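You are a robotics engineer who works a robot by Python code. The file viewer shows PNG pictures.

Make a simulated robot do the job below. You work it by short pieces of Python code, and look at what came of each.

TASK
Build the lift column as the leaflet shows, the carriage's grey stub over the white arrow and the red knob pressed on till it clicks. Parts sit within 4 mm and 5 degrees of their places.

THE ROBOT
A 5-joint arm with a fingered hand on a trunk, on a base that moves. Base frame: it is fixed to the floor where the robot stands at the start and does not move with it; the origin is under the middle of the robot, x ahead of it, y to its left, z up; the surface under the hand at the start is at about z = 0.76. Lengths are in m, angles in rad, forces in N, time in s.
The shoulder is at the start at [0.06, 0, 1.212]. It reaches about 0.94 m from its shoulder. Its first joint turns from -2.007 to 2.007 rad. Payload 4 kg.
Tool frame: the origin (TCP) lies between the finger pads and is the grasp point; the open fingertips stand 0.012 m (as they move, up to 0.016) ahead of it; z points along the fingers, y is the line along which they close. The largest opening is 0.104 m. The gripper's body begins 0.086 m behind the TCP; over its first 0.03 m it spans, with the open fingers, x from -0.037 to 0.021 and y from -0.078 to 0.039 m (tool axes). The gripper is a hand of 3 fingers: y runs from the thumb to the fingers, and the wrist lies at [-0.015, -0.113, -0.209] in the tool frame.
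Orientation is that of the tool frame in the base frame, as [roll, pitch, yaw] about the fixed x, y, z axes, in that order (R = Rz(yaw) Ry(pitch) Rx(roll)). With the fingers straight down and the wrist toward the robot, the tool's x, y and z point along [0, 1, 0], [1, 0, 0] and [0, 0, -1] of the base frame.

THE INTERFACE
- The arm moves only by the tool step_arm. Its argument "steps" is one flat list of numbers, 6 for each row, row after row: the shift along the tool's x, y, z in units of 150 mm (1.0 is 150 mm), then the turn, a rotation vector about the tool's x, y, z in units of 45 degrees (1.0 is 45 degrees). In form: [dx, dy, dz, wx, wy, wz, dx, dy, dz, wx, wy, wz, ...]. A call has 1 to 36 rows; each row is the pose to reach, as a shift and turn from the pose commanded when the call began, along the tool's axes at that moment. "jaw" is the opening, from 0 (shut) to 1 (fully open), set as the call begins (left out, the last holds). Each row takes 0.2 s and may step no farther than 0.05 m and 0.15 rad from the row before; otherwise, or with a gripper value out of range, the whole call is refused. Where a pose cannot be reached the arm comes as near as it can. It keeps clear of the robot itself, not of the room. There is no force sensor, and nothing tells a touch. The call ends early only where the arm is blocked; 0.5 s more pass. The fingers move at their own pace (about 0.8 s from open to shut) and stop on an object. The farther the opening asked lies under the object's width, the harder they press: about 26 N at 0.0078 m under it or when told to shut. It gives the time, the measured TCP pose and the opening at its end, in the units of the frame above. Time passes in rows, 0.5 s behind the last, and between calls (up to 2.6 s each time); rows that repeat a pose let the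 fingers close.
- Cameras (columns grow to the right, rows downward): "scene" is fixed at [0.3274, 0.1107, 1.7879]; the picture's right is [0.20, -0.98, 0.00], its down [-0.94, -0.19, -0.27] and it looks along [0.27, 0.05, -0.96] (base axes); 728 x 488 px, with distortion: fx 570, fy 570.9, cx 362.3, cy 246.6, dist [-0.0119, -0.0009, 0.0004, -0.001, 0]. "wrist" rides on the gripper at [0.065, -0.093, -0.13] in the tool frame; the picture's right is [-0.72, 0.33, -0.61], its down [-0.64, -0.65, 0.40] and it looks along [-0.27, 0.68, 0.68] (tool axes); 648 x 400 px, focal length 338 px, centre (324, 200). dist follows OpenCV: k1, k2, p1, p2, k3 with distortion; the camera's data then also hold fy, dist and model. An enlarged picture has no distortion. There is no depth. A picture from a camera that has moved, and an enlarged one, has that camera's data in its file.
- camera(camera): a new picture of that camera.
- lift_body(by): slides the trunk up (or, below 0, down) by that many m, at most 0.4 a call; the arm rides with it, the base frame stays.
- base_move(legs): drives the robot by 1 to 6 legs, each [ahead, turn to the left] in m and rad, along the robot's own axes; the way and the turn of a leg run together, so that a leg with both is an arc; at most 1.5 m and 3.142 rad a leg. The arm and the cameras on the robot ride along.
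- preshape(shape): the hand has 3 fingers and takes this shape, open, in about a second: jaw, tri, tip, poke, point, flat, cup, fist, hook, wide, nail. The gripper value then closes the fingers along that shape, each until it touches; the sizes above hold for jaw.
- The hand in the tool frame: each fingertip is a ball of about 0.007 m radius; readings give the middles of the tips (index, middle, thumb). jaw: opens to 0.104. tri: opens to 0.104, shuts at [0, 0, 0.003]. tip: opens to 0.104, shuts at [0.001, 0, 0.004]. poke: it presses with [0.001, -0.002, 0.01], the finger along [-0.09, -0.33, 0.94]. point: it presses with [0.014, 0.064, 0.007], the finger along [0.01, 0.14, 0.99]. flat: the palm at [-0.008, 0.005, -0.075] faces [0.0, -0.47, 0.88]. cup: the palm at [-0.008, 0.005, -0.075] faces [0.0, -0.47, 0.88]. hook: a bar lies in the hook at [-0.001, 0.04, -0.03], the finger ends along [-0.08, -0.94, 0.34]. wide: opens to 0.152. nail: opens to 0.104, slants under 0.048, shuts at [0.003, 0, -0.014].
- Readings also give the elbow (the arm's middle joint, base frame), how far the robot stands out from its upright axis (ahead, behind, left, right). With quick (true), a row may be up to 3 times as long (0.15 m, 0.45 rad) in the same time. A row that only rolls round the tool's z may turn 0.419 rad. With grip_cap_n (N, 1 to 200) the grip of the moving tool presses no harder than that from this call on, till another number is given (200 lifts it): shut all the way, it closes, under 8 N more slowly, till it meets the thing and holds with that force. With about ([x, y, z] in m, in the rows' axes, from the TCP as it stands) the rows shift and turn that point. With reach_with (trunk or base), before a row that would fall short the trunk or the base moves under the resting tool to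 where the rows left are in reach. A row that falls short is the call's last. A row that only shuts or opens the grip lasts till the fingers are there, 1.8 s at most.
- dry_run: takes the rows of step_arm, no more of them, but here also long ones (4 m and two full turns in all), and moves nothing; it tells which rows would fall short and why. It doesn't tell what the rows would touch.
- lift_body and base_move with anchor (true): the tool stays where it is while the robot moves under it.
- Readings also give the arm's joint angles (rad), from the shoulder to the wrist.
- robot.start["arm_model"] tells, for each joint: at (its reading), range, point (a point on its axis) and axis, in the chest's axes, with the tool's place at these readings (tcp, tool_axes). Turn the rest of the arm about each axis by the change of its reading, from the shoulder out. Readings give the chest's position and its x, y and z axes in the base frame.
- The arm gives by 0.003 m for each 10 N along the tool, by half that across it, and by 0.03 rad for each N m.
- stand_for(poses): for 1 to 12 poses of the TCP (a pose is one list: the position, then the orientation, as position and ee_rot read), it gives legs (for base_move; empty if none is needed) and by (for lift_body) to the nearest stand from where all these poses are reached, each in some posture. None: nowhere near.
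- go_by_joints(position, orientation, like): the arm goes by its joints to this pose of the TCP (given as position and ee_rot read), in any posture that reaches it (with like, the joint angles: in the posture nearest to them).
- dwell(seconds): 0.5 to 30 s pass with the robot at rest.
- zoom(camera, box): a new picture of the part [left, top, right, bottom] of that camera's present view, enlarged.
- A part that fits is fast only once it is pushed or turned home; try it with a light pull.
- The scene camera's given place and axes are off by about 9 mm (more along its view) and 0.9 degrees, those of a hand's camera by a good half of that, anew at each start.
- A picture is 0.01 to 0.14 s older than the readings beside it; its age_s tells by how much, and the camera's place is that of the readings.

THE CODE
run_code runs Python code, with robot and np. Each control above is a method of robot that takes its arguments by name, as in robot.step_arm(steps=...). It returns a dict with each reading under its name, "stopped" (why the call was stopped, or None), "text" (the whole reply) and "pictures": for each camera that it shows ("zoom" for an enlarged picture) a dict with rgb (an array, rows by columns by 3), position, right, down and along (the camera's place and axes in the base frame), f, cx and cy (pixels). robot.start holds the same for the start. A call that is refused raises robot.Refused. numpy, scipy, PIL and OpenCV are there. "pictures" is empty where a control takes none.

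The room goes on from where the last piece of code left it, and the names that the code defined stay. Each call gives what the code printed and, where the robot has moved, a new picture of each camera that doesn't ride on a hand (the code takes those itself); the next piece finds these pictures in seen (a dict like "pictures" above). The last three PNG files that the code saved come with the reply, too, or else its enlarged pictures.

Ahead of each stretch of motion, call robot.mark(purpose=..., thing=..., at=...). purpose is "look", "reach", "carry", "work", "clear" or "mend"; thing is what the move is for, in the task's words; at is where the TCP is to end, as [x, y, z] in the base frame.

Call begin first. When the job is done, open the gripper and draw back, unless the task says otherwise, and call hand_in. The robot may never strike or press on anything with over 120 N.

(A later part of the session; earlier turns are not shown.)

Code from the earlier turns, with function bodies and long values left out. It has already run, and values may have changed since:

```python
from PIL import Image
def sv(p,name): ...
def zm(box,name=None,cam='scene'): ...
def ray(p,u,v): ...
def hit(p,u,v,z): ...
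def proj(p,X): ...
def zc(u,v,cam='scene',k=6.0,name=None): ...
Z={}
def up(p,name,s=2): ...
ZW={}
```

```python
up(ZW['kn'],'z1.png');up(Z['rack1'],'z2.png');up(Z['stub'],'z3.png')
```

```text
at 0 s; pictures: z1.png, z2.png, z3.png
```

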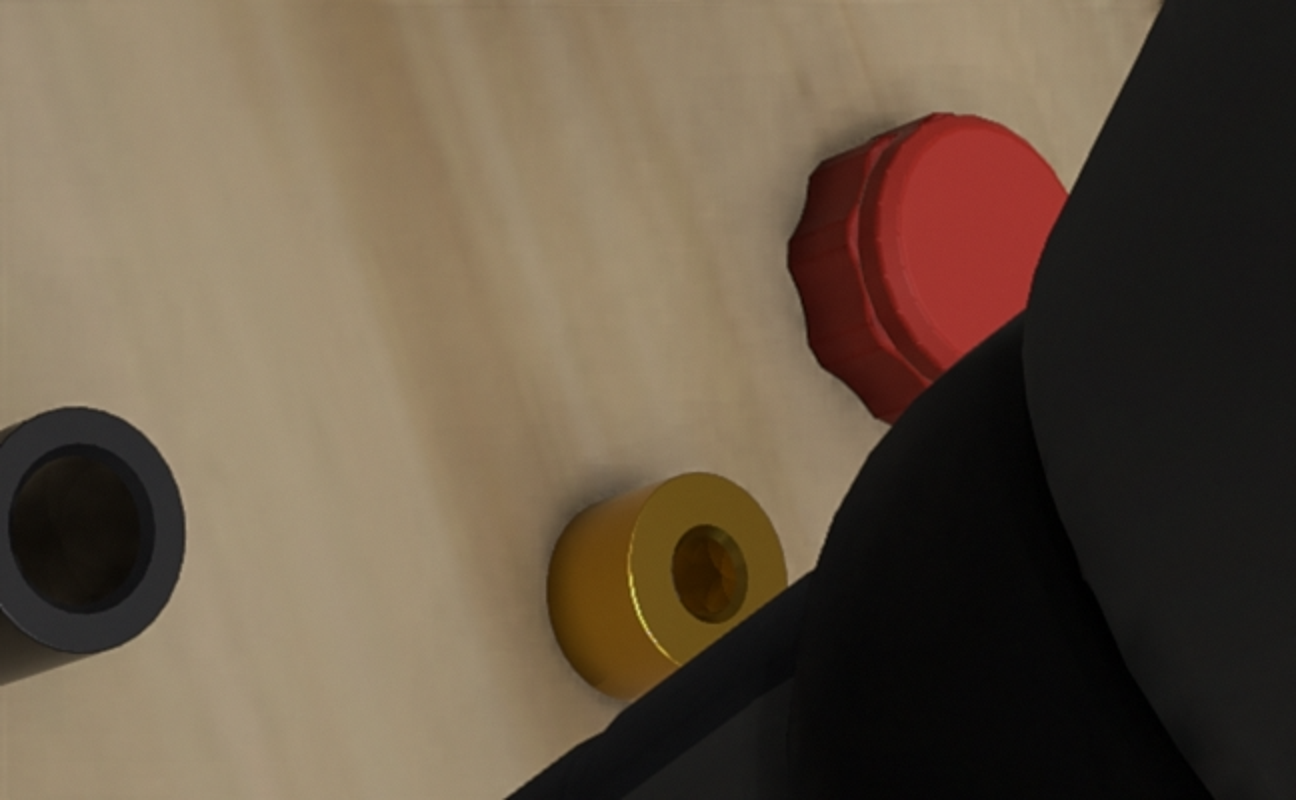

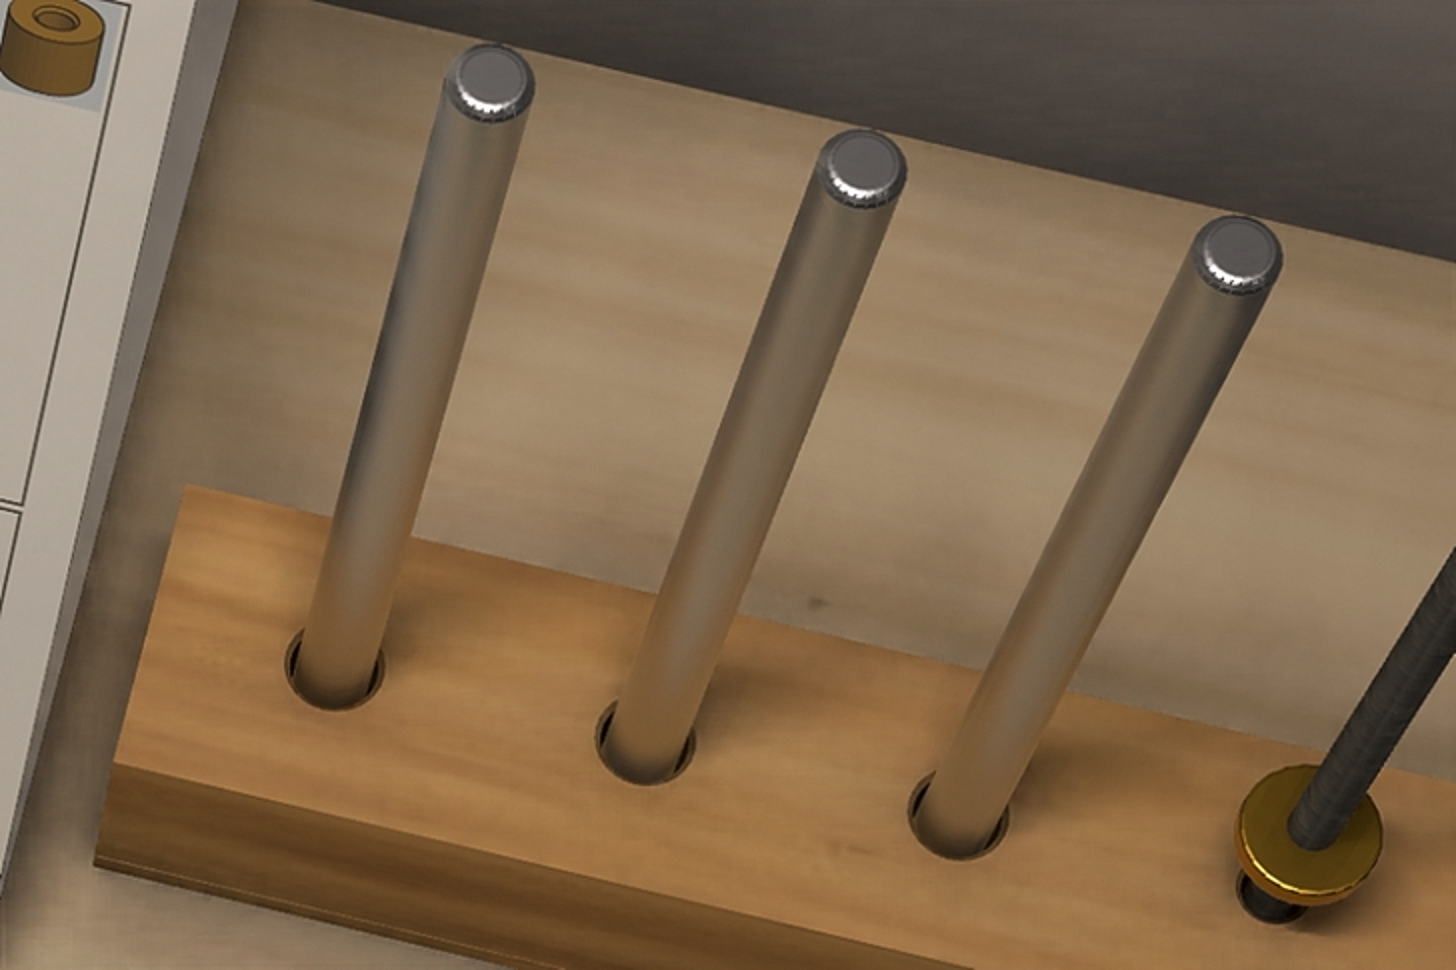

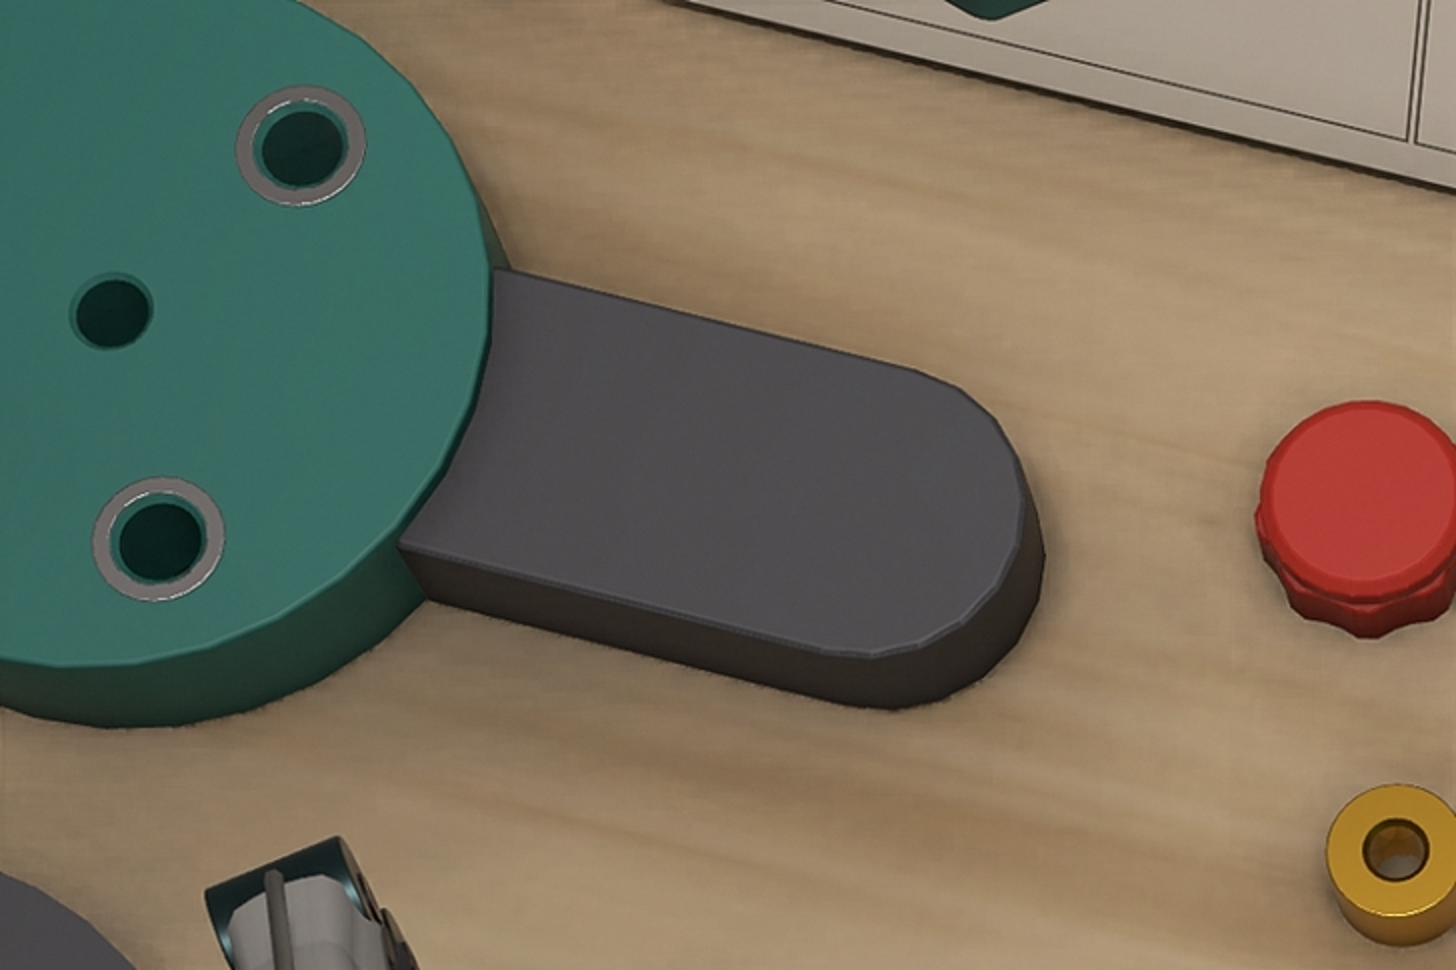

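```python
lib=r'''
import numpy as np, cv2
from PIL import Image
from scipy.spatial.transform import Rotation as Rot
from scipy.optimize import least_squares
from scipy.ndimage import map_coordinates, gaussian_filter
from scipy.sparse import lil_matrix
def RV(v): return cv2.Rodrigues(np.asarray(v,float).reshape(3,1))[0]
def orth(M):
    U,_,Vt=np.linalg.svd(M); return U@Vt
def addp(n,v,s=None):
    if n not in P: P[n]=float(v)
    if s is not None: PR[n]=(float(v),s)
def g(ns): return np.array([P[n] if isinstance(n,str) else n for n in ns])
def n6(s): return [s+'.'+k for k in ('tx','ty','tz','rx','ry','rz')]
def n3(s): return [s+'.'+k for k in 'xyz']
def newstop(r):
    i=len(STOPS); STOPS.append(dict(p=np.array(r['position'],float),R=Rot.from_euler('xyz',r['ee_rot']).as_matrix(),r={k:v for k,v in r.items() if k!='pictures'}))
    for n,s in zip(n6('st%d'%i),[SP]*3+[SR]*3): addp(n,0,s)
    return i
def tool(i):
    d=g(n6('st%d'%i)); return STOPS[i]['p']+d[:3], RV(d[3:])@STOPS[i]['R']
def cam(p):
    if 'R0' not in p: p['R0']=orth(np.stack([p['right'],p['down'],p['along']],1))
    R=p['R0']; o=np.array(p['position'],float); d=g(n6(p['cam']))
    o=o+R@d[:3]; R=R@RV(d[3:])
    if p['cam']=='wrist':
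        s=STOPS[p['stop']]; e=g(n6('st%d'%p['stop'])); Q=RV(e[3:]); o=s['p']+e[:3]+Q@(o-s['p']); R=Q@R
    return o,R
def rays(p,uv):
    o,R=cam(p); uv=np.atleast_2d(np.asarray(uv,float))
    d=np.stack([(uv[:,0]-p['cx'])/p['f'],(uv[:,1]-p['cy'])/p['f'],np.ones(len(uv))],1)@R.T
    return o,d
def hitz(p,uv,z):
    o,d=rays(p,uv); X=o+d*((z-o[2])/d[:,2])[:,None]
    return X[0] if np.ndim(uv)==1 else X
def prj(p,X):
    o,R=cam(p); Y=(np.atleast_2d(X)-o)@R
    uv=np.stack([p['cx']+p['f']*Y[:,0]/Y[:,2],p['cy']+p['f']*Y[:,1]/Y[:,2]],1)
    return uv[0] if np.ndim(X)==1 else uv
def tri(*obs):
    A=np.zeros((3,3));b=np.zeros(3);L=[]
    for p,uv in obs:
        o,d=rays(p,uv); d=d[0]/np.linalg.norm(d[0]); M=np.eye(3)-np.outer(d,d); A+=M;b+=M@o;L.append((M,o))
    X=np.linalg.solve(A,b); return X,[float(np.linalg.norm(M@(X-o))) for M,o in L]
def fimg(p):
    if 'sm' not in p: p['sm']=gaussian_filter(np.sqrt(p['rgb'].astype(float)+4)*16,(0.7,0.7,0))
    return p['sm']
def edges(p,uv,nrm,search,pol=0):
    im=fimg(p); t=np.arange(-search-1,search+1.01,0.25)
    q=uv[:,None,:]+nrm[:,None,:]*t[None,:,None]
    v=np.stack([map_coordinates(im[:,:,c],[q[...,1]-0.5,q[...,0]-0.5],order=1,mode='nearest') for c in range(3)],-1)
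    dv=v[:,8:]-v[:,:-8]; tt=t[4:-4]
    G=np.linalg.norm(dv,axis=-1)
    if pol: G=G*(np.sign(dv.sum(-1))==pol)
    k=np.argmax(G*np.exp(-0.5*(tt/(search*1.0))**2),1); out=[];w=[]
    for i,kk in enumerate(k):
        lo=max(kk-5,0);hi=min(kk+6,len(tt)); gg=np.clip(G[i,lo:hi]-0.5*G[i,lo:hi].max(),0,None)
        out.append((gg*tt[lo:hi]).sum()/max(gg.sum(),1e-9)); w.append(G[i,kk])
    pts=uv+nrm*np.array(out)[:,None]; H,W=im.shape[:2]
    ok=(pts[:,0]>2)&(pts[:,0]<W-2)&(pts[:,1]>2)&(pts[:,1]<H-2)&(np.array(w)>4)
    return pts,ok
def ring(c,r,n=72):
    a=np.linspace(0,2*np.pi,n,endpoint=False); return np.asarray(c)+r*np.stack([np.cos(a),np.sin(a),0*a],1)
def fitc(p,c,r,search=4,arc=None,pol=0,fixr=False,n=72,it=3):
    # arc: (from,to) in picture degrees, 0 right, 90 down
    c=np.array(c,float)
    for j in range(it):
        uv=prj(p,ring(c,r,n)); tg=np.roll(uv,-1,0)-np.roll(uv,1,0); nr=np.stack([tg[:,1],-tg[:,0]],1); nr/=np.linalg.norm(nr,axis=1)[:,None]
        cc=prj(p,c); nr*=np.sign(((uv-cc)*nr).sum(1))[:,None]
        pts,ok=edges(p,uv,nr,search if j==0 else min(search,2.5),pol)
        if arc is not None:
            an=np.degrees(np.arctan2(*(uv-cc).T[::-1])); m=np.zeros(n,bool)
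            for a0,a1 in np.atleast_2d(arc): m|=((an-a0)%360)<=((a1-a0)%360)
            ok&=m
        pts=pts[ok]; X=hitz(p,pts,c[2]); sc=p['f']/((c-cam(p)[0])@cam(p)[1][:,2])
        f=lambda v:(np.linalg.norm(X[:,:2]-v[:2],axis=1)-(r if fixr else v[2]))*sc
        s=least_squares(f,[c[0],c[1],r],loss='cauchy',f_scale=0.5,x_scale=1/sc); c[:2]=s.x[:2]
        if not fixr: r=s.x[2]
        e=f(s.x)
    good=np.abs(e)<max(1.0,min(2.5,3*np.median(np.abs(e))))
    p.setdefault('ov',[]).append(pts[good])
    return c,r,pts[good],float(np.sqrt(np.mean(e[good]**2))),good.mean()
def obsc(p,name,uv,z,r,zn=None,rn=None,xyn=None,sig=0.35,**kw):
    xyn=xyn or name; zn=zn or name+'.z'; rn=rn or name+'.r'
    c=hitz(p,np.array(uv,float),z) if uv is not None else np.array([P[xyn+'.x'],P[xyn+'.y'],z])
    c,r,pts,e,fr=fitc(p,c,r,**kw)
    addp(xyn+'.x',c[0]);addp(xyn+'.y',c[1]);addp(rn,r)
    if zn not in P: addp(zn,z,0.05)
    print('%-8s %s'%(name,p['cam']),c,'r %.2f rms %.2f n %d %.2f'%(r*1e3,e,len(pts),fr))
    OBS.append(dict(t='c',p=p,pts=pts,n=[xyn+'.x',xyn+'.y',zn,rn],sig=sig*np.sqrt(len(pts)/6),name=name)); return c,r
def obsp(p,name,uv,z=None,zn=None,intool=False,sig=0.6,init=None,xyn=None):
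    xyn=xyn or name
    ns=[xyn+'.x',xyn+'.y',zn or name+'.z']
    if any(n not in P for n in ns):
        X=hitz(p,np.array(uv,float),z) if init is None else init
        if intool and init is None: o,R=tool(p['stop']); X=R.T@(X-o)
        for n,v in zip(ns,X):
            if n not in P: addp(n,v,0.05)
    OBS.append(dict(t='h' if intool else 'p',p=p,pts=np.array(uv,float),n=ns,sig=sig,name=name))
def res(o):
    p=o['p']; v=g(o['n'])
    if o['t']=='c':
        oo,d=rays(p,o['pts']); t=(v[2]-oo[2])/d[:,2]; X=oo+d*t[:,None]
        return (np.linalg.norm(X[:,:2]-v[:2],axis=1)-v[3])*p['f']/t/o['sig']
    if o['t']=='h':
        q,R=tool(p['stop']); v=q+R@v
    if o['t']=='f': return np.atleast_1d(o['fn'](v))/o['sig']
    return (prj(p,v)-o['pts'])/o['sig']
def deps(o):
    d=[n for n in o['n'] if isinstance(n,str)]
    if o['p'] is not None:
        d+=n6(o['p']['cam'])
        if o['p']['cam']=='wrist' or o['t']=='h': d+=n6('st%d'%o['p']['stop'])
    return d
def solve(it=6,verbose=True):
    global COV,IDX
    D=[deps(o) for o in OBS]; names=sorted(set(sum(D,[]))); IDX={n:i for i,n in enumerate(names)}; N=len(names)
    for k in range(it):
        H=np.eye(N)*1e-2; b=np.zeros(N)
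        for o,d in zip(OBS,D):
            r0=res(o); J=np.zeros((len(r0),len(d)))
            for j,n in enumerate(d):
                v=P[n];P[n]=v+1e-6;J[:,j]=(res(o)-r0)/1e-6;P[n]=v
            w=1/(1+(r0@r0)/25.); ii=[IDX[n] for n in d]; H[np.ix_(ii,ii)]+=w*J.T@J; b[ii]+=w*J.T@r0
        for n,(m,s) in PR.items():
            if n in IDX: H[IDX[n],IDX[n]]+=1/s**2; b[IDX[n]]+=(P[n]-m)/s**2
        dx=-np.linalg.solve(H,b)
        for n in names: P[n]+=dx[IDX[n]]
        if np.abs(dx).max()<1e-6: break
    COV=np.linalg.inv(H)
    if verbose:
        print('chi',[(o['name'],o['p'] and o['p']['cam'][0]+str(o['p']['stop']),round(float(np.linalg.norm(res(o))),1)) for o in OBS if np.linalg.norm(res(o))>3])
        for c in ('scene','wrist'): print(c,g(n6(c))*1e3,'+-',sd(n6(c))*1e3)
def sd(ns): return np.array([np.sqrt(COV[IDX[n],IDX[n]]) if n in IDX else np.nan for n in ns])
def show(*pre):
    out=[]
    for n in sorted(P):
        if any(n.startswith(q) for q in pre): out.append('%s %.1f(%.1f)'%(n,P[n]*1e3,sd([n])[0]*1e3))
    print('; '.join(out))
def view(p,name,s=2,curves=(),marks=(),gam=1.0,ov=True,crop=None):
    im=(255*(p['rgb']/255.)**gam).astype(np.uint8); off=np.zeros(2)
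    if crop: im=im[crop[1]:crop[3],crop[0]:crop[2]]; off=np.array(crop[:2])
    im=cv2.resize(im,None,fx=s,fy=s,interpolation=cv2.INTER_CUBIC)
    f=lambda q:tuple(int(round(x)) for x in ((q-off)*s-0.5))
    if ov:
        for pts in p.get('ov',[]):
            for q in pts: cv2.circle(im,f(q),1,(0,255,0),-1)
    for X in curves:
        for q in prj(p,np.atleast_2d(X)):
            if np.abs(q).max()<5000: cv2.circle(im,f(q),1,(255,0,255),-1)
    for X in marks: cv2.drawMarker(im,f(prj(p,np.asarray(X))),(255,255,0),cv2.MARKER_CROSS,12,1)
    Image.fromarray(im).save(name)
'''
open('lib.py','w').write(lib); exec(lib)
P={};PR={};OBS=[];STOPS=[];SP=0.0004;SR=0.0015
for n,s in zip(n6('scene'),[0.005,0.005,0.008,0.01,0.01,0.01]): addp(n,0,s)
for n,s in zip(n6('wrist'),[0.003,0.003,0.005,0.006,0.006,0.006]): addp(n,0,s)
newstop(robot.start)
for p in Z.values(): p['cam']='scene';p['stop']=0
for p in ZW.values(): p['cam']='wrist';p['stop']=0
h=lambda *a:np.array(a)/2.
for nm,(k1,u1),(k2,u2) in [('dotA',('top',h(470,536)),('top',h(538,197))),('dotB',('top',h(830,251)),('top',h(960,409))),('dotC',('top',h(884,674)),('top',h(618,611))),
   ('cA',('carr',h(447,395)),('carr',h(576,92))),('cB',('carr',h(874,290)),('carr',h(875,432))),('cC',('carr',h(732,683)),('carr',h(511,449))),
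   ('s1',('sleeve',h(520,387)),('sl',h(774,187))),('s2',('sleeve',h(890,517)),('sl',h(869,607))),('bush',('small',h(500,647)),('kn',h(709,573))),('scr',('top',h(355,690)),('top',h(309,160)))]:
    print(nm,*tri((Z[k1],u1),(ZW[k2],u2)))
```

```text
dotA [0.4962 0.4798 0.8347] [0.002505723631855512, 0.00250572363185548]
dotB [0.5525 0.449  0.8164] [0.0043357385671694715, 0.004335738567169626]
dotC [0.4896 0.4209 0.8283] [0.005353768577132205, 0.005353768577132192]
cA [0.6608 0.4872 0.8184] [0.002812223621292001, 0.002812223621291979]
cB [0.6937 0.4306 0.8116] [0.0037063727059644647, 0.003706372705964338]
cC [0.6249 0.4339 0.8168] [0.004226096952558926, 0.004226096952558949]
s1 [0.5476 0.3369 0.8171] [0.0063686689773051084, 0.00636866897730513]
s2 [0.5435 0.2802 0.8041] [0.0062755555262860455, 0.006275555526285875]
bush [0.6292 0.2451 0.7766] [0.005454580781666049, 0.00545458078166602]
scr [0.4718 0.4898 0.8311] [0.0015301942503160742, 0.001530194250316341]
at 0 s; pictures: none, as the robot has not moved
```

```python
addp('T',0.76,0.01)
zt=0.78
for nm,u1,u2 in [('dotA',h(470,536),h(538,197)),('dotB',h(830,251),h(960,409)),('dotC',h(884,674),h(618,611))]:
    obsc(Z['top'],nm,u1,zt,0.005,zn='dot.z',rn='dot.r',search=4); obsc(ZW['top'],nm,u2,zt,0.005,zn='dot.z',rn='dot.r',search=4)
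obsc(Z['top'],'hub',h(702,463),0.795,0.022,search=5); obsc(ZW['top'],'hub',h(740,361),0.795,0.0205,search=7)
for nm,u1,u2 in [('cA',h(447,395),h(576,92)),('cB',h(874,290),h(875,432)),('cC',h(732,683),h(511,449))]:
    obsc(Z['carr'],nm,u1,0.795,0.0102,zn='cr.z',rn='cr.r',search=2.5); obsc(ZW['carr'],nm,u2,0.795,0.0098,zn='cr.z',rn='cr.r',search=2.5)
for nm,u1,b1,u2,b2 in [('s1',h(520,387),h(570,463),h(774,187),h(641,268)),('s2',h(890,517),h(926,589),h(869,607),h(722,662)),('s3',None,None,h(329,475),h(205,551))]:
    if u1 is not None:
        obsc(Z['sleeve'],nm,u1,0.81,0.011,zn='sl.z',rn='sl.r',search=4,arc=(120,360-1)); obsc(Z['sleeve'],nm+'b',b1,0.76,0.011,zn='T',rn='sl.r',xyn=nm,search=4,arc=(-25,140),fixr=True)
    obsc(ZW['sl'],nm,u2,0.81,0.0108,zn='sl.z',rn='sl.r',search=4); obsc(ZW['sl'],nm+'b',b2,0.76,0.011,zn='T',rn='sl.r',xyn=nm,search=4,arc=(70,235),fixr=True)
obsc(Z['small'],'bush',h(500,647),0.776,0.011,search=4,arc=(170,10)); obsc(ZW['kn'],'bush',h(709,573),0.776,0.011,search=4,arc=(200,0))
obsc(Z['small'],'bushb',h(507,675),0.76,0.011,zn='T',rn='bush.r',xyn='bush',search=3,arc=(10,150),fixr=True); obsc(ZW['kn'],'bushb',h(625,600),0.76,0.011,zn='T',rn='bush.r',xyn='bush',search=4,arc=(100,240),fixr=True)
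obsc(Z['top'],'scr',h(356,691),0.76,0.004,zn='T',search=2.5); obsc(ZW['top'],'scr',h(309,161),0.76,0.004,zn='T',search=2.5)
obsc(Z['small'],'blue',h(1013,542),0.795,0.012,search=4); obsc(Z['small'],'blueb',h(1013,614),0.76,0.012,zn='T',rn='blue.r',xyn='blue',search=3,arc=(10,170),fixr=True)
solve(); show('T','dot','hub','c','sl','s1','s2','s3','bush','blue','scr')
view(ZW['sl'],'z1.png');view(ZW['top'],'z2.png');view(Z['small'],'z3.png')
```

```text
dotA     scene [0.5072 0.4986 0.78  ] r 4.91 rms 0.08 n 72 1.00
dotA     wrist [0.5205 0.5132 0.78  ] r 5.04 rms 0.08 n 72 1.00
dotB     scene [0.5618 0.457  0.78  ] r 4.92 rms 0.07 n 72 1.00
dotB     wrist [0.5742 0.4698 0.78  ] r 5.04 rms 0.07 n 72 1.00
dotC     scene [0.4988 0.4308 0.78  ] r 4.91 rms 0.06 n 72 1.00
dotC     wrist [0.51   0.4448 0.78  ] r 5.02 rms 0.07 n 72 1.00
hub      scene [0.5224 0.4618 0.795 ] r 21.57 rms 0.23 n 72 1.00
hub      wrist [0.5341 0.4752 0.795 ] r 21.77 rms 0.20 n 72 1.00
cA       scene [0.6693 0.4933 0.795 ] r 10.19 rms 0.16 n 72 1.00
cA       wrist [0.6827 0.5035 0.795 ] r 10.46 rms 0.23 n 72 1.00
cB       scene [0.7    0.4321 0.795 ] r 10.19 rms 0.16 n 72 1.00
cB       wrist [0.7114 0.441  0.795 ] r 10.51 rms 0.26 n 72 1.00
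cC       scene [0.6318 0.4367 0.795 ] r 10.12 rms 0.14 n 72 1.00
cC       wrist [0.6433 0.4473 0.795 ] r 10.45 rms 0.19 n 72 1.00
s1       scene [0.547 0.332 0.81 ] r 10.95 rms 0.18 n 48 1.00
s1b      scene [0.5479 0.3329 0.76  ] r 11.00 rms 0.12 n 33 1.00
s1       wrist [0.5546 0.3439 0.81  ] r 10.76 rms 0.27 n 64 0.89
s1b      wrist [0.5577 0.3447 0.76  ] r 11.00 rms 0.14 n 33 1.00
s2       scene [0.5386 0.2737 0.81  ] r 10.97 rms 0.13 n 48 1.00
s2b      scene [0.5395 0.2741 0.76  ] r 11.00 rms 0.09 n 33 1.00
s2       wrist [0.5444 0.2857 0.81  ] r 10.74 rms 0.30 n 65 0.90
s2b      wrist [0.5473 0.2855 0.76  ] r 11.00 rms 0.08 n 33 1.00
s3       wrist [0.4828 0.3287 0.81  ] r 10.75 rms 0.35 n 65 0.90
s3b      wrist [0.4846 0.3292 0.76  ] r 11.00 rms 0.14 n 34 1.00
bush     scene [0.6262 0.2404 0.776 ] r 11.08 rms 0.13 n 38 0.95
bush     wrist [0.6332 0.2493 0.776 ] r 10.90 rms 0.27 n 31 0.94
bushb    scene [0.6264 0.2403 0.76  ] r 11.00 rms 0.09 n 28 1.00
bushb    wrist [0.6335 0.2492 0.76  ] r 11.00 rms 0.09 n 26 1.00
scr      scene [0.4834 0.5167 0.76  ] r 3.75 rms 0.40 n 63 0.88
scr      wrist [0.498  0.5329 0.76  ] r 3.92 rms 0.29 n 60 0.83
blue     scene [0.6528 0.1643 0.795 ] r 12.40 rms 0.14 n 72 1.00
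blueb    scene [0.6517 0.1637 0.76  ] r 12.00 rms 0.43 n 28 0.88
chi [('cB', 'w0', 4.4), ('cC', 's0', 4.1), ('s1', 's0', 3.0), ('s3', 'w0', 3.4), ('bush', 's0', 3.3), ('scr', 's0', 3.4)]
scene [-0.5593  3.2826 -1.995  13.3276 -7.3083 20.9329] +- [3.0463 3.2787 7.0031 1.7576 1.8465 5.0047]
wrist [ 0.8118 -0.264   2.3734  4.2572  0.8774 -7.4959] +- [2.6595 2.6044 3.9221 3.461  2.7648 3.6669]
T 760.7(5.7); blue.r 12.5(0.1); blue.x 661.8(4.7); blue.y 173.4(3.3); blue.z 796.7(5.5); bush.r 11.0(0.1); bush.x 637.5(4.5); bush.y 250.7(3.1); bush.z 776.1(5.6); cA.x 688.2(5.1); cA.y 507.4(4.1); cB.x 718.0(5.3); cB.y 444.6(3.8); cC.x 648.8(4.8); cC.y 450.3(3.7); cr.r 10.5(0.1); cr.z 791.2(5.5); dot.r 5.0(0.1); dot.z 777.2(5.6); dotA.x 523.5(4.1); dotA.y 514.9(3.9); dotB.x 578.0(4.3); dotB.y 471.8(3.7); dotC.x 513.5(3.9); dotC.y 446.1(3.5); hub.r 22.0(0.2); hub.x 538.3(4.1); hub.y 477.6(3.7); hub.z 790.8(5.5); s1.x 560.5(4.1); s1.y 345.4(3.0); s2.x 550.7(4.0); s2.y 286.3(2.9); s3.x 487.8(3.7); s3.y 329.4(2.9); scr.r 3.9(0.1); scr.x 499.4(4.0); scr.y 532.3(4.0); sl.r 11.0(0.1); sl.z 805.4(5.4)
at 0 s; pictures: z1.png, z2.png, z3.png
```

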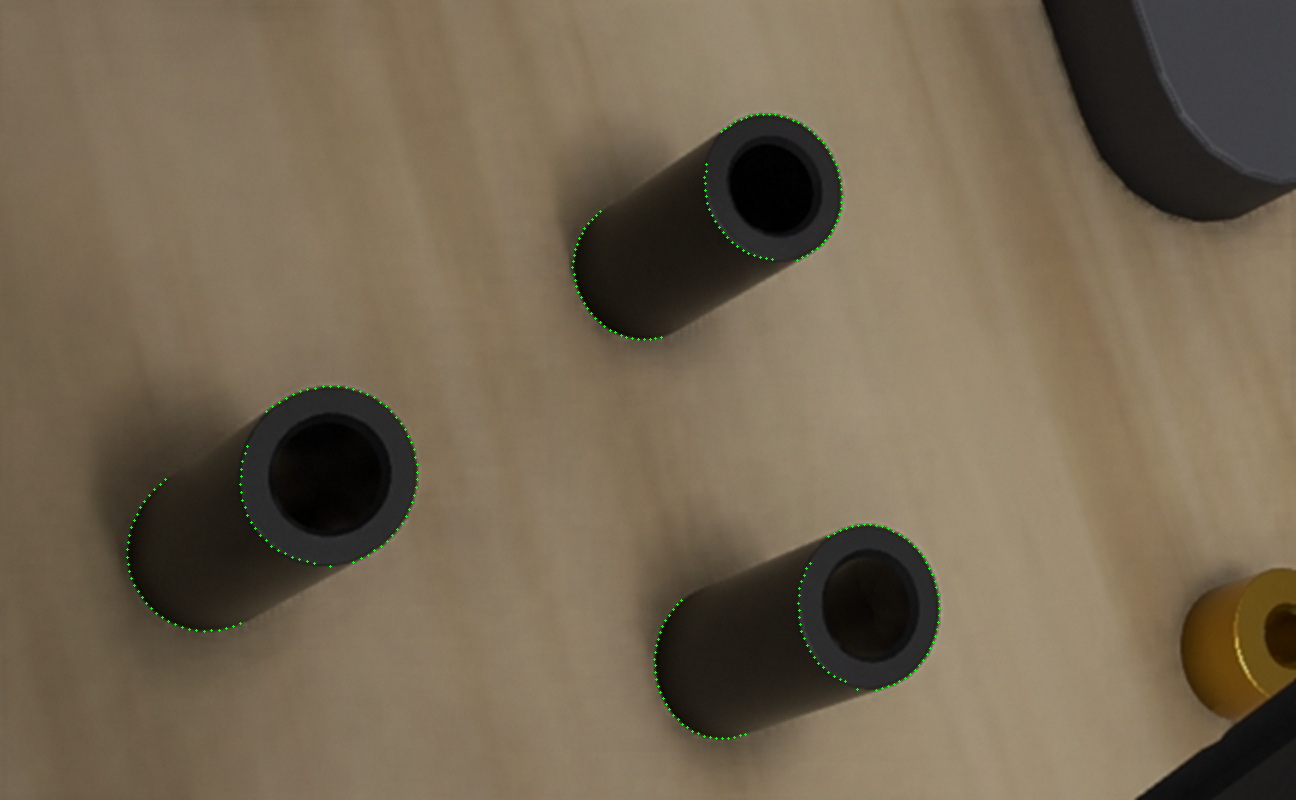

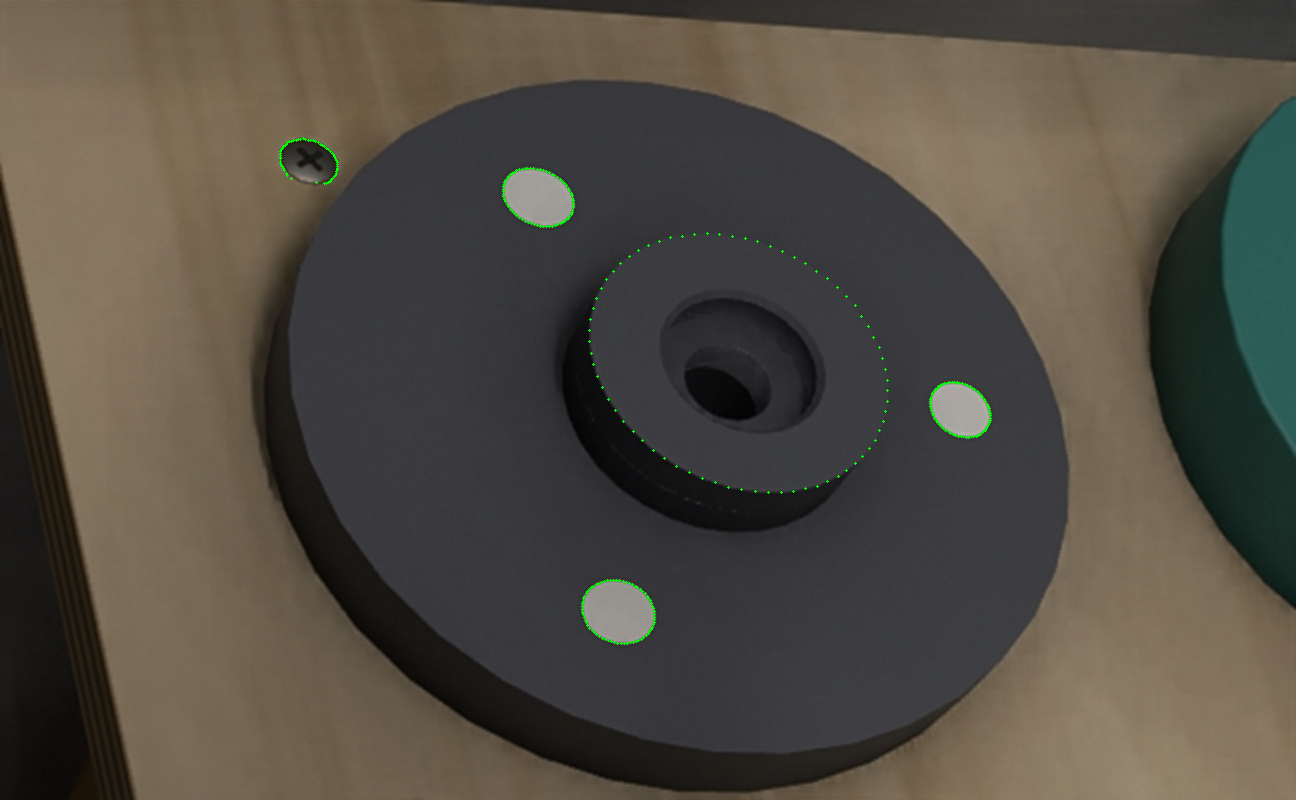

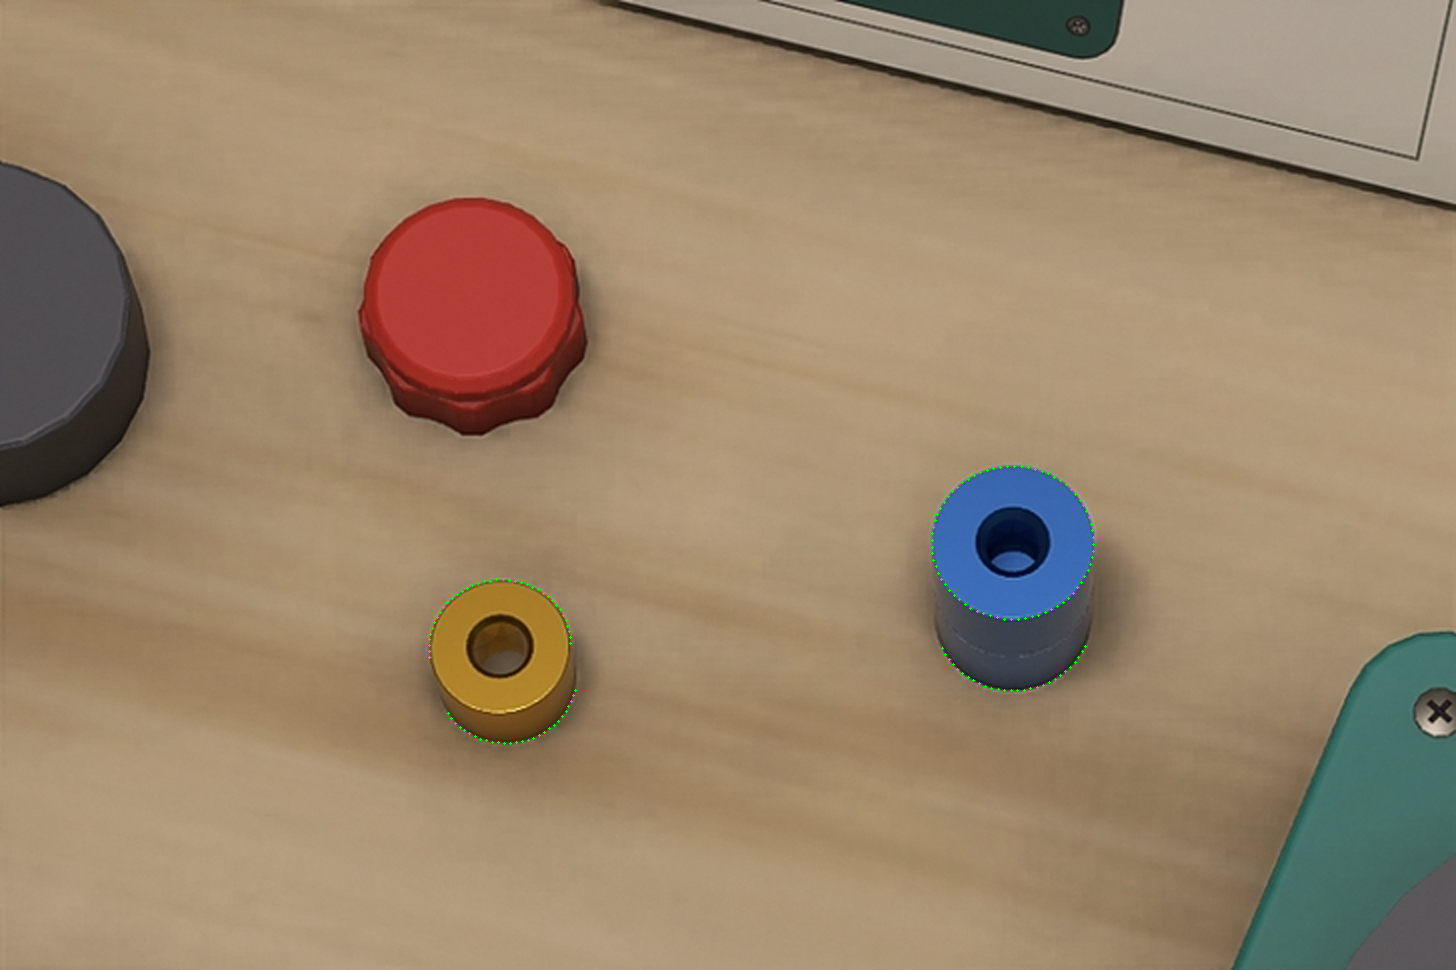

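```python
B=Z['base']
zb=0.83
for nm,u in [('hA',h(454,378)),('hB',h(936,316)),('hC',h(763,758))]:
    obsc(B,nm,u,zb,0.0079,zn='disk.z',rn='ho.r',search=2)
    c,r_,pts,e,fr=fitc(B,hitz(B,u+[0,1],zb-0.0015),0.0064,search=2,arc=(170,10)); print('inner',c,r_)
obsc(B,'disk',h(717,488),zb,0.060,search=6,sig=1.0)
obsc(B,'diskb',h(706,534),zb-0.03,0.060,zn='green.z',rn='disk.r',xyn='disk',search=6,arc=(50,170),fixr=True,sig=1.0)
obsc(B,'pin',h(727,459),zb+0.018,0.0027,xyn='disk',search=2,pol=-1)
c,r_,pts,e,fr=fitc(B,hitz(B,h(718,483),zb),0.004,search=2,arc=(30,190)); print('pin foot',c,r_)
for nm,u in [('gA',h(460,21)),('gB',h(1326,360)),('gC',h(151,761))]: obsc(B,nm,u,0.80,0.004,zn='green.z',rn='scr.r',search=2,sig=0.7)
OBS.append(dict(t='f',p=None,n=['hA.x','hA.y','hB.x','hB.y','hC.x','hC.y','cA.x','cA.y','cB.x','cB.y','cC.x','cC.y'],name='pitch',sig=0.0001,
   fn=lambda v:np.array([np.linalg.norm(v[o+2*i:o+2*i+2]-v[o+2*((i+1)%3):o+2*((i+1)%3)+2])-0.04*3**.5 for o in (0,6) for i in range(3)])))
R1=Z['rack1'];R2=Z['rack2']
for nm,u,t in [('r1',h(335,666),h(491,76)),('r2',h(646,741),h(864,162)),('r3',h(958,815),h(1238,248))]:
    obsc(R1,nm,u,0.79,0.008,zn='rack.z',rn='rack.r',search=2,arc=(-10,215),sig=1.0)
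    print(nm,'top',tri((R1,t),)[0] if False else '', [hitz(R1,t,z) for z in (0.92,0.94,0.96)])
solve(); show('T','disk','green','h','pin','g','r','blue')
view(B,'z1.png');view(R1,'z2.png');view(Z['base2'],'z3.png')
```

```text
hA       scene [0.5814 0.0965 0.83  ] r 7.83 rms 0.07 n 72 1.00
inner [0.5814 0.0965 0.8285] 0.006292991322894438
hB       scene [0.603  0.0289 0.83  ] r 7.83 rms 0.07 n 72 1.00
inner [0.603  0.0289 0.8285] 0.006273329816889832
hC       scene [0.5338 0.044  0.83  ] r 7.83 rms 0.06 n 72 1.00
inner [0.5338 0.044  0.8285] 0.006277379188030508
disk     scene [0.5727 0.0565 0.83  ] r 59.09 rms 0.29 n 72 1.00
diskb    scene [0.5726 0.0567 0.8   ] r 60.00 rms 0.50 n 20 0.87
pin      scene [0.5716 0.0568 0.848 ] r 2.73 rms 0.38 n 71 0.99
pin foot [0.5728 0.0564 0.83  ] 0.004149331167713614
gA       scene [0.6454 0.1043 0.8   ] r 3.91 rms 0.52 n 51 0.98
gB       scene [ 0.6157 -0.0321  0.8   ] r 3.86 rms 0.44 n 70 0.97
gC       scene [0.5242 0.1306 0.8   ] r 3.78 rms 0.41 n 66 0.92
r1       scene [0.7998 0.0659 0.79  ] r 8.05 rms 0.14 n 46 1.00
r1 top  [array([0.8329, 0.063 , 0.92  ]), array([0.8211, 0.064 , 0.94  ]), array([0.8094, 0.0651, 0.96  ])]
r2       scene [0.7956 0.0151 0.79  ] r 7.93 rms 0.24 n 38 0.83
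r2 top  [array([0.8285, 0.0088, 0.92  ]), array([0.8168, 0.0111, 0.94  ]), array([0.8052, 0.0135, 0.96  ])]
r3       scene [ 0.7916 -0.0354  0.79  ] r 8.04 rms 0.17 n 45 0.98
r3 top  [array([ 0.8241, -0.045 ,  0.92  ]), array([ 0.8126, -0.0415,  0.94  ]), array([ 0.8011, -0.0379,  0.96  ])]
chi [('cB', 'w0', 4.3), ('cC', 's0', 4.3), ('s1', 's0', 3.1), ('s3', 'w0', 3.3), ('bush', 's0', 3.4), ('scr', 's0', 3.2), ('scr', 'w0', 3.3)]
scene [-0.7117  3.7028 -0.405  13.7297 -7.5482 20.9287] +- [2.7161 3.1216 3.694  1.6053 1.8136 5.0002]
wrist [ 0.8802 -0.2369  2.5673  4.4774  1.043  -7.4871] +- [2.596  2.5911 3.8613 3.4386 2.7245 3.6619]
T 761.5(3.4); blue.r 12.5(0.0); blue.x 661.4(3.3); blue.y 173.7(3.1); blue.z 797.4(3.4); disk.r 57.8(0.1); disk.x 567.4(3.4); disk.y 58.2(2.9); disk.z 850.1(3.6); gA.x 640.4(3.4); gA.y 104.8(3.1); gB.x 611.2(3.6); gB.y -29.3(3.0); gC.x 521.2(3.4); gC.y 130.7(2.8); green.z 814.8(3.8); hA.x 575.9(3.4); hA.y 97.3(2.9); hB.x 597.0(3.5); hB.y 31.2(3.0); hC.x 529.4(3.5); hC.y 46.0(2.8); ho.r 7.7(0.0); hub.r 21.9(0.0); hub.x 538.2(3.5); hub.y 477.3(2.9); hub.z 791.5(3.4); pin.r 2.7(0.0); pin.z 863.4(3.6); r1.x 799.5(24.1); r1.y 66.4(4.2); r2.x 795.3(23.9); r2.y 15.9(6.0); r3.x 791.3(23.7); r3.y -34.6(8.1); rack.r 8.0(0.4); rack.z 790.0(50.0)
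at 0 s; pictures: z1.png, z2.png, z3.png
```

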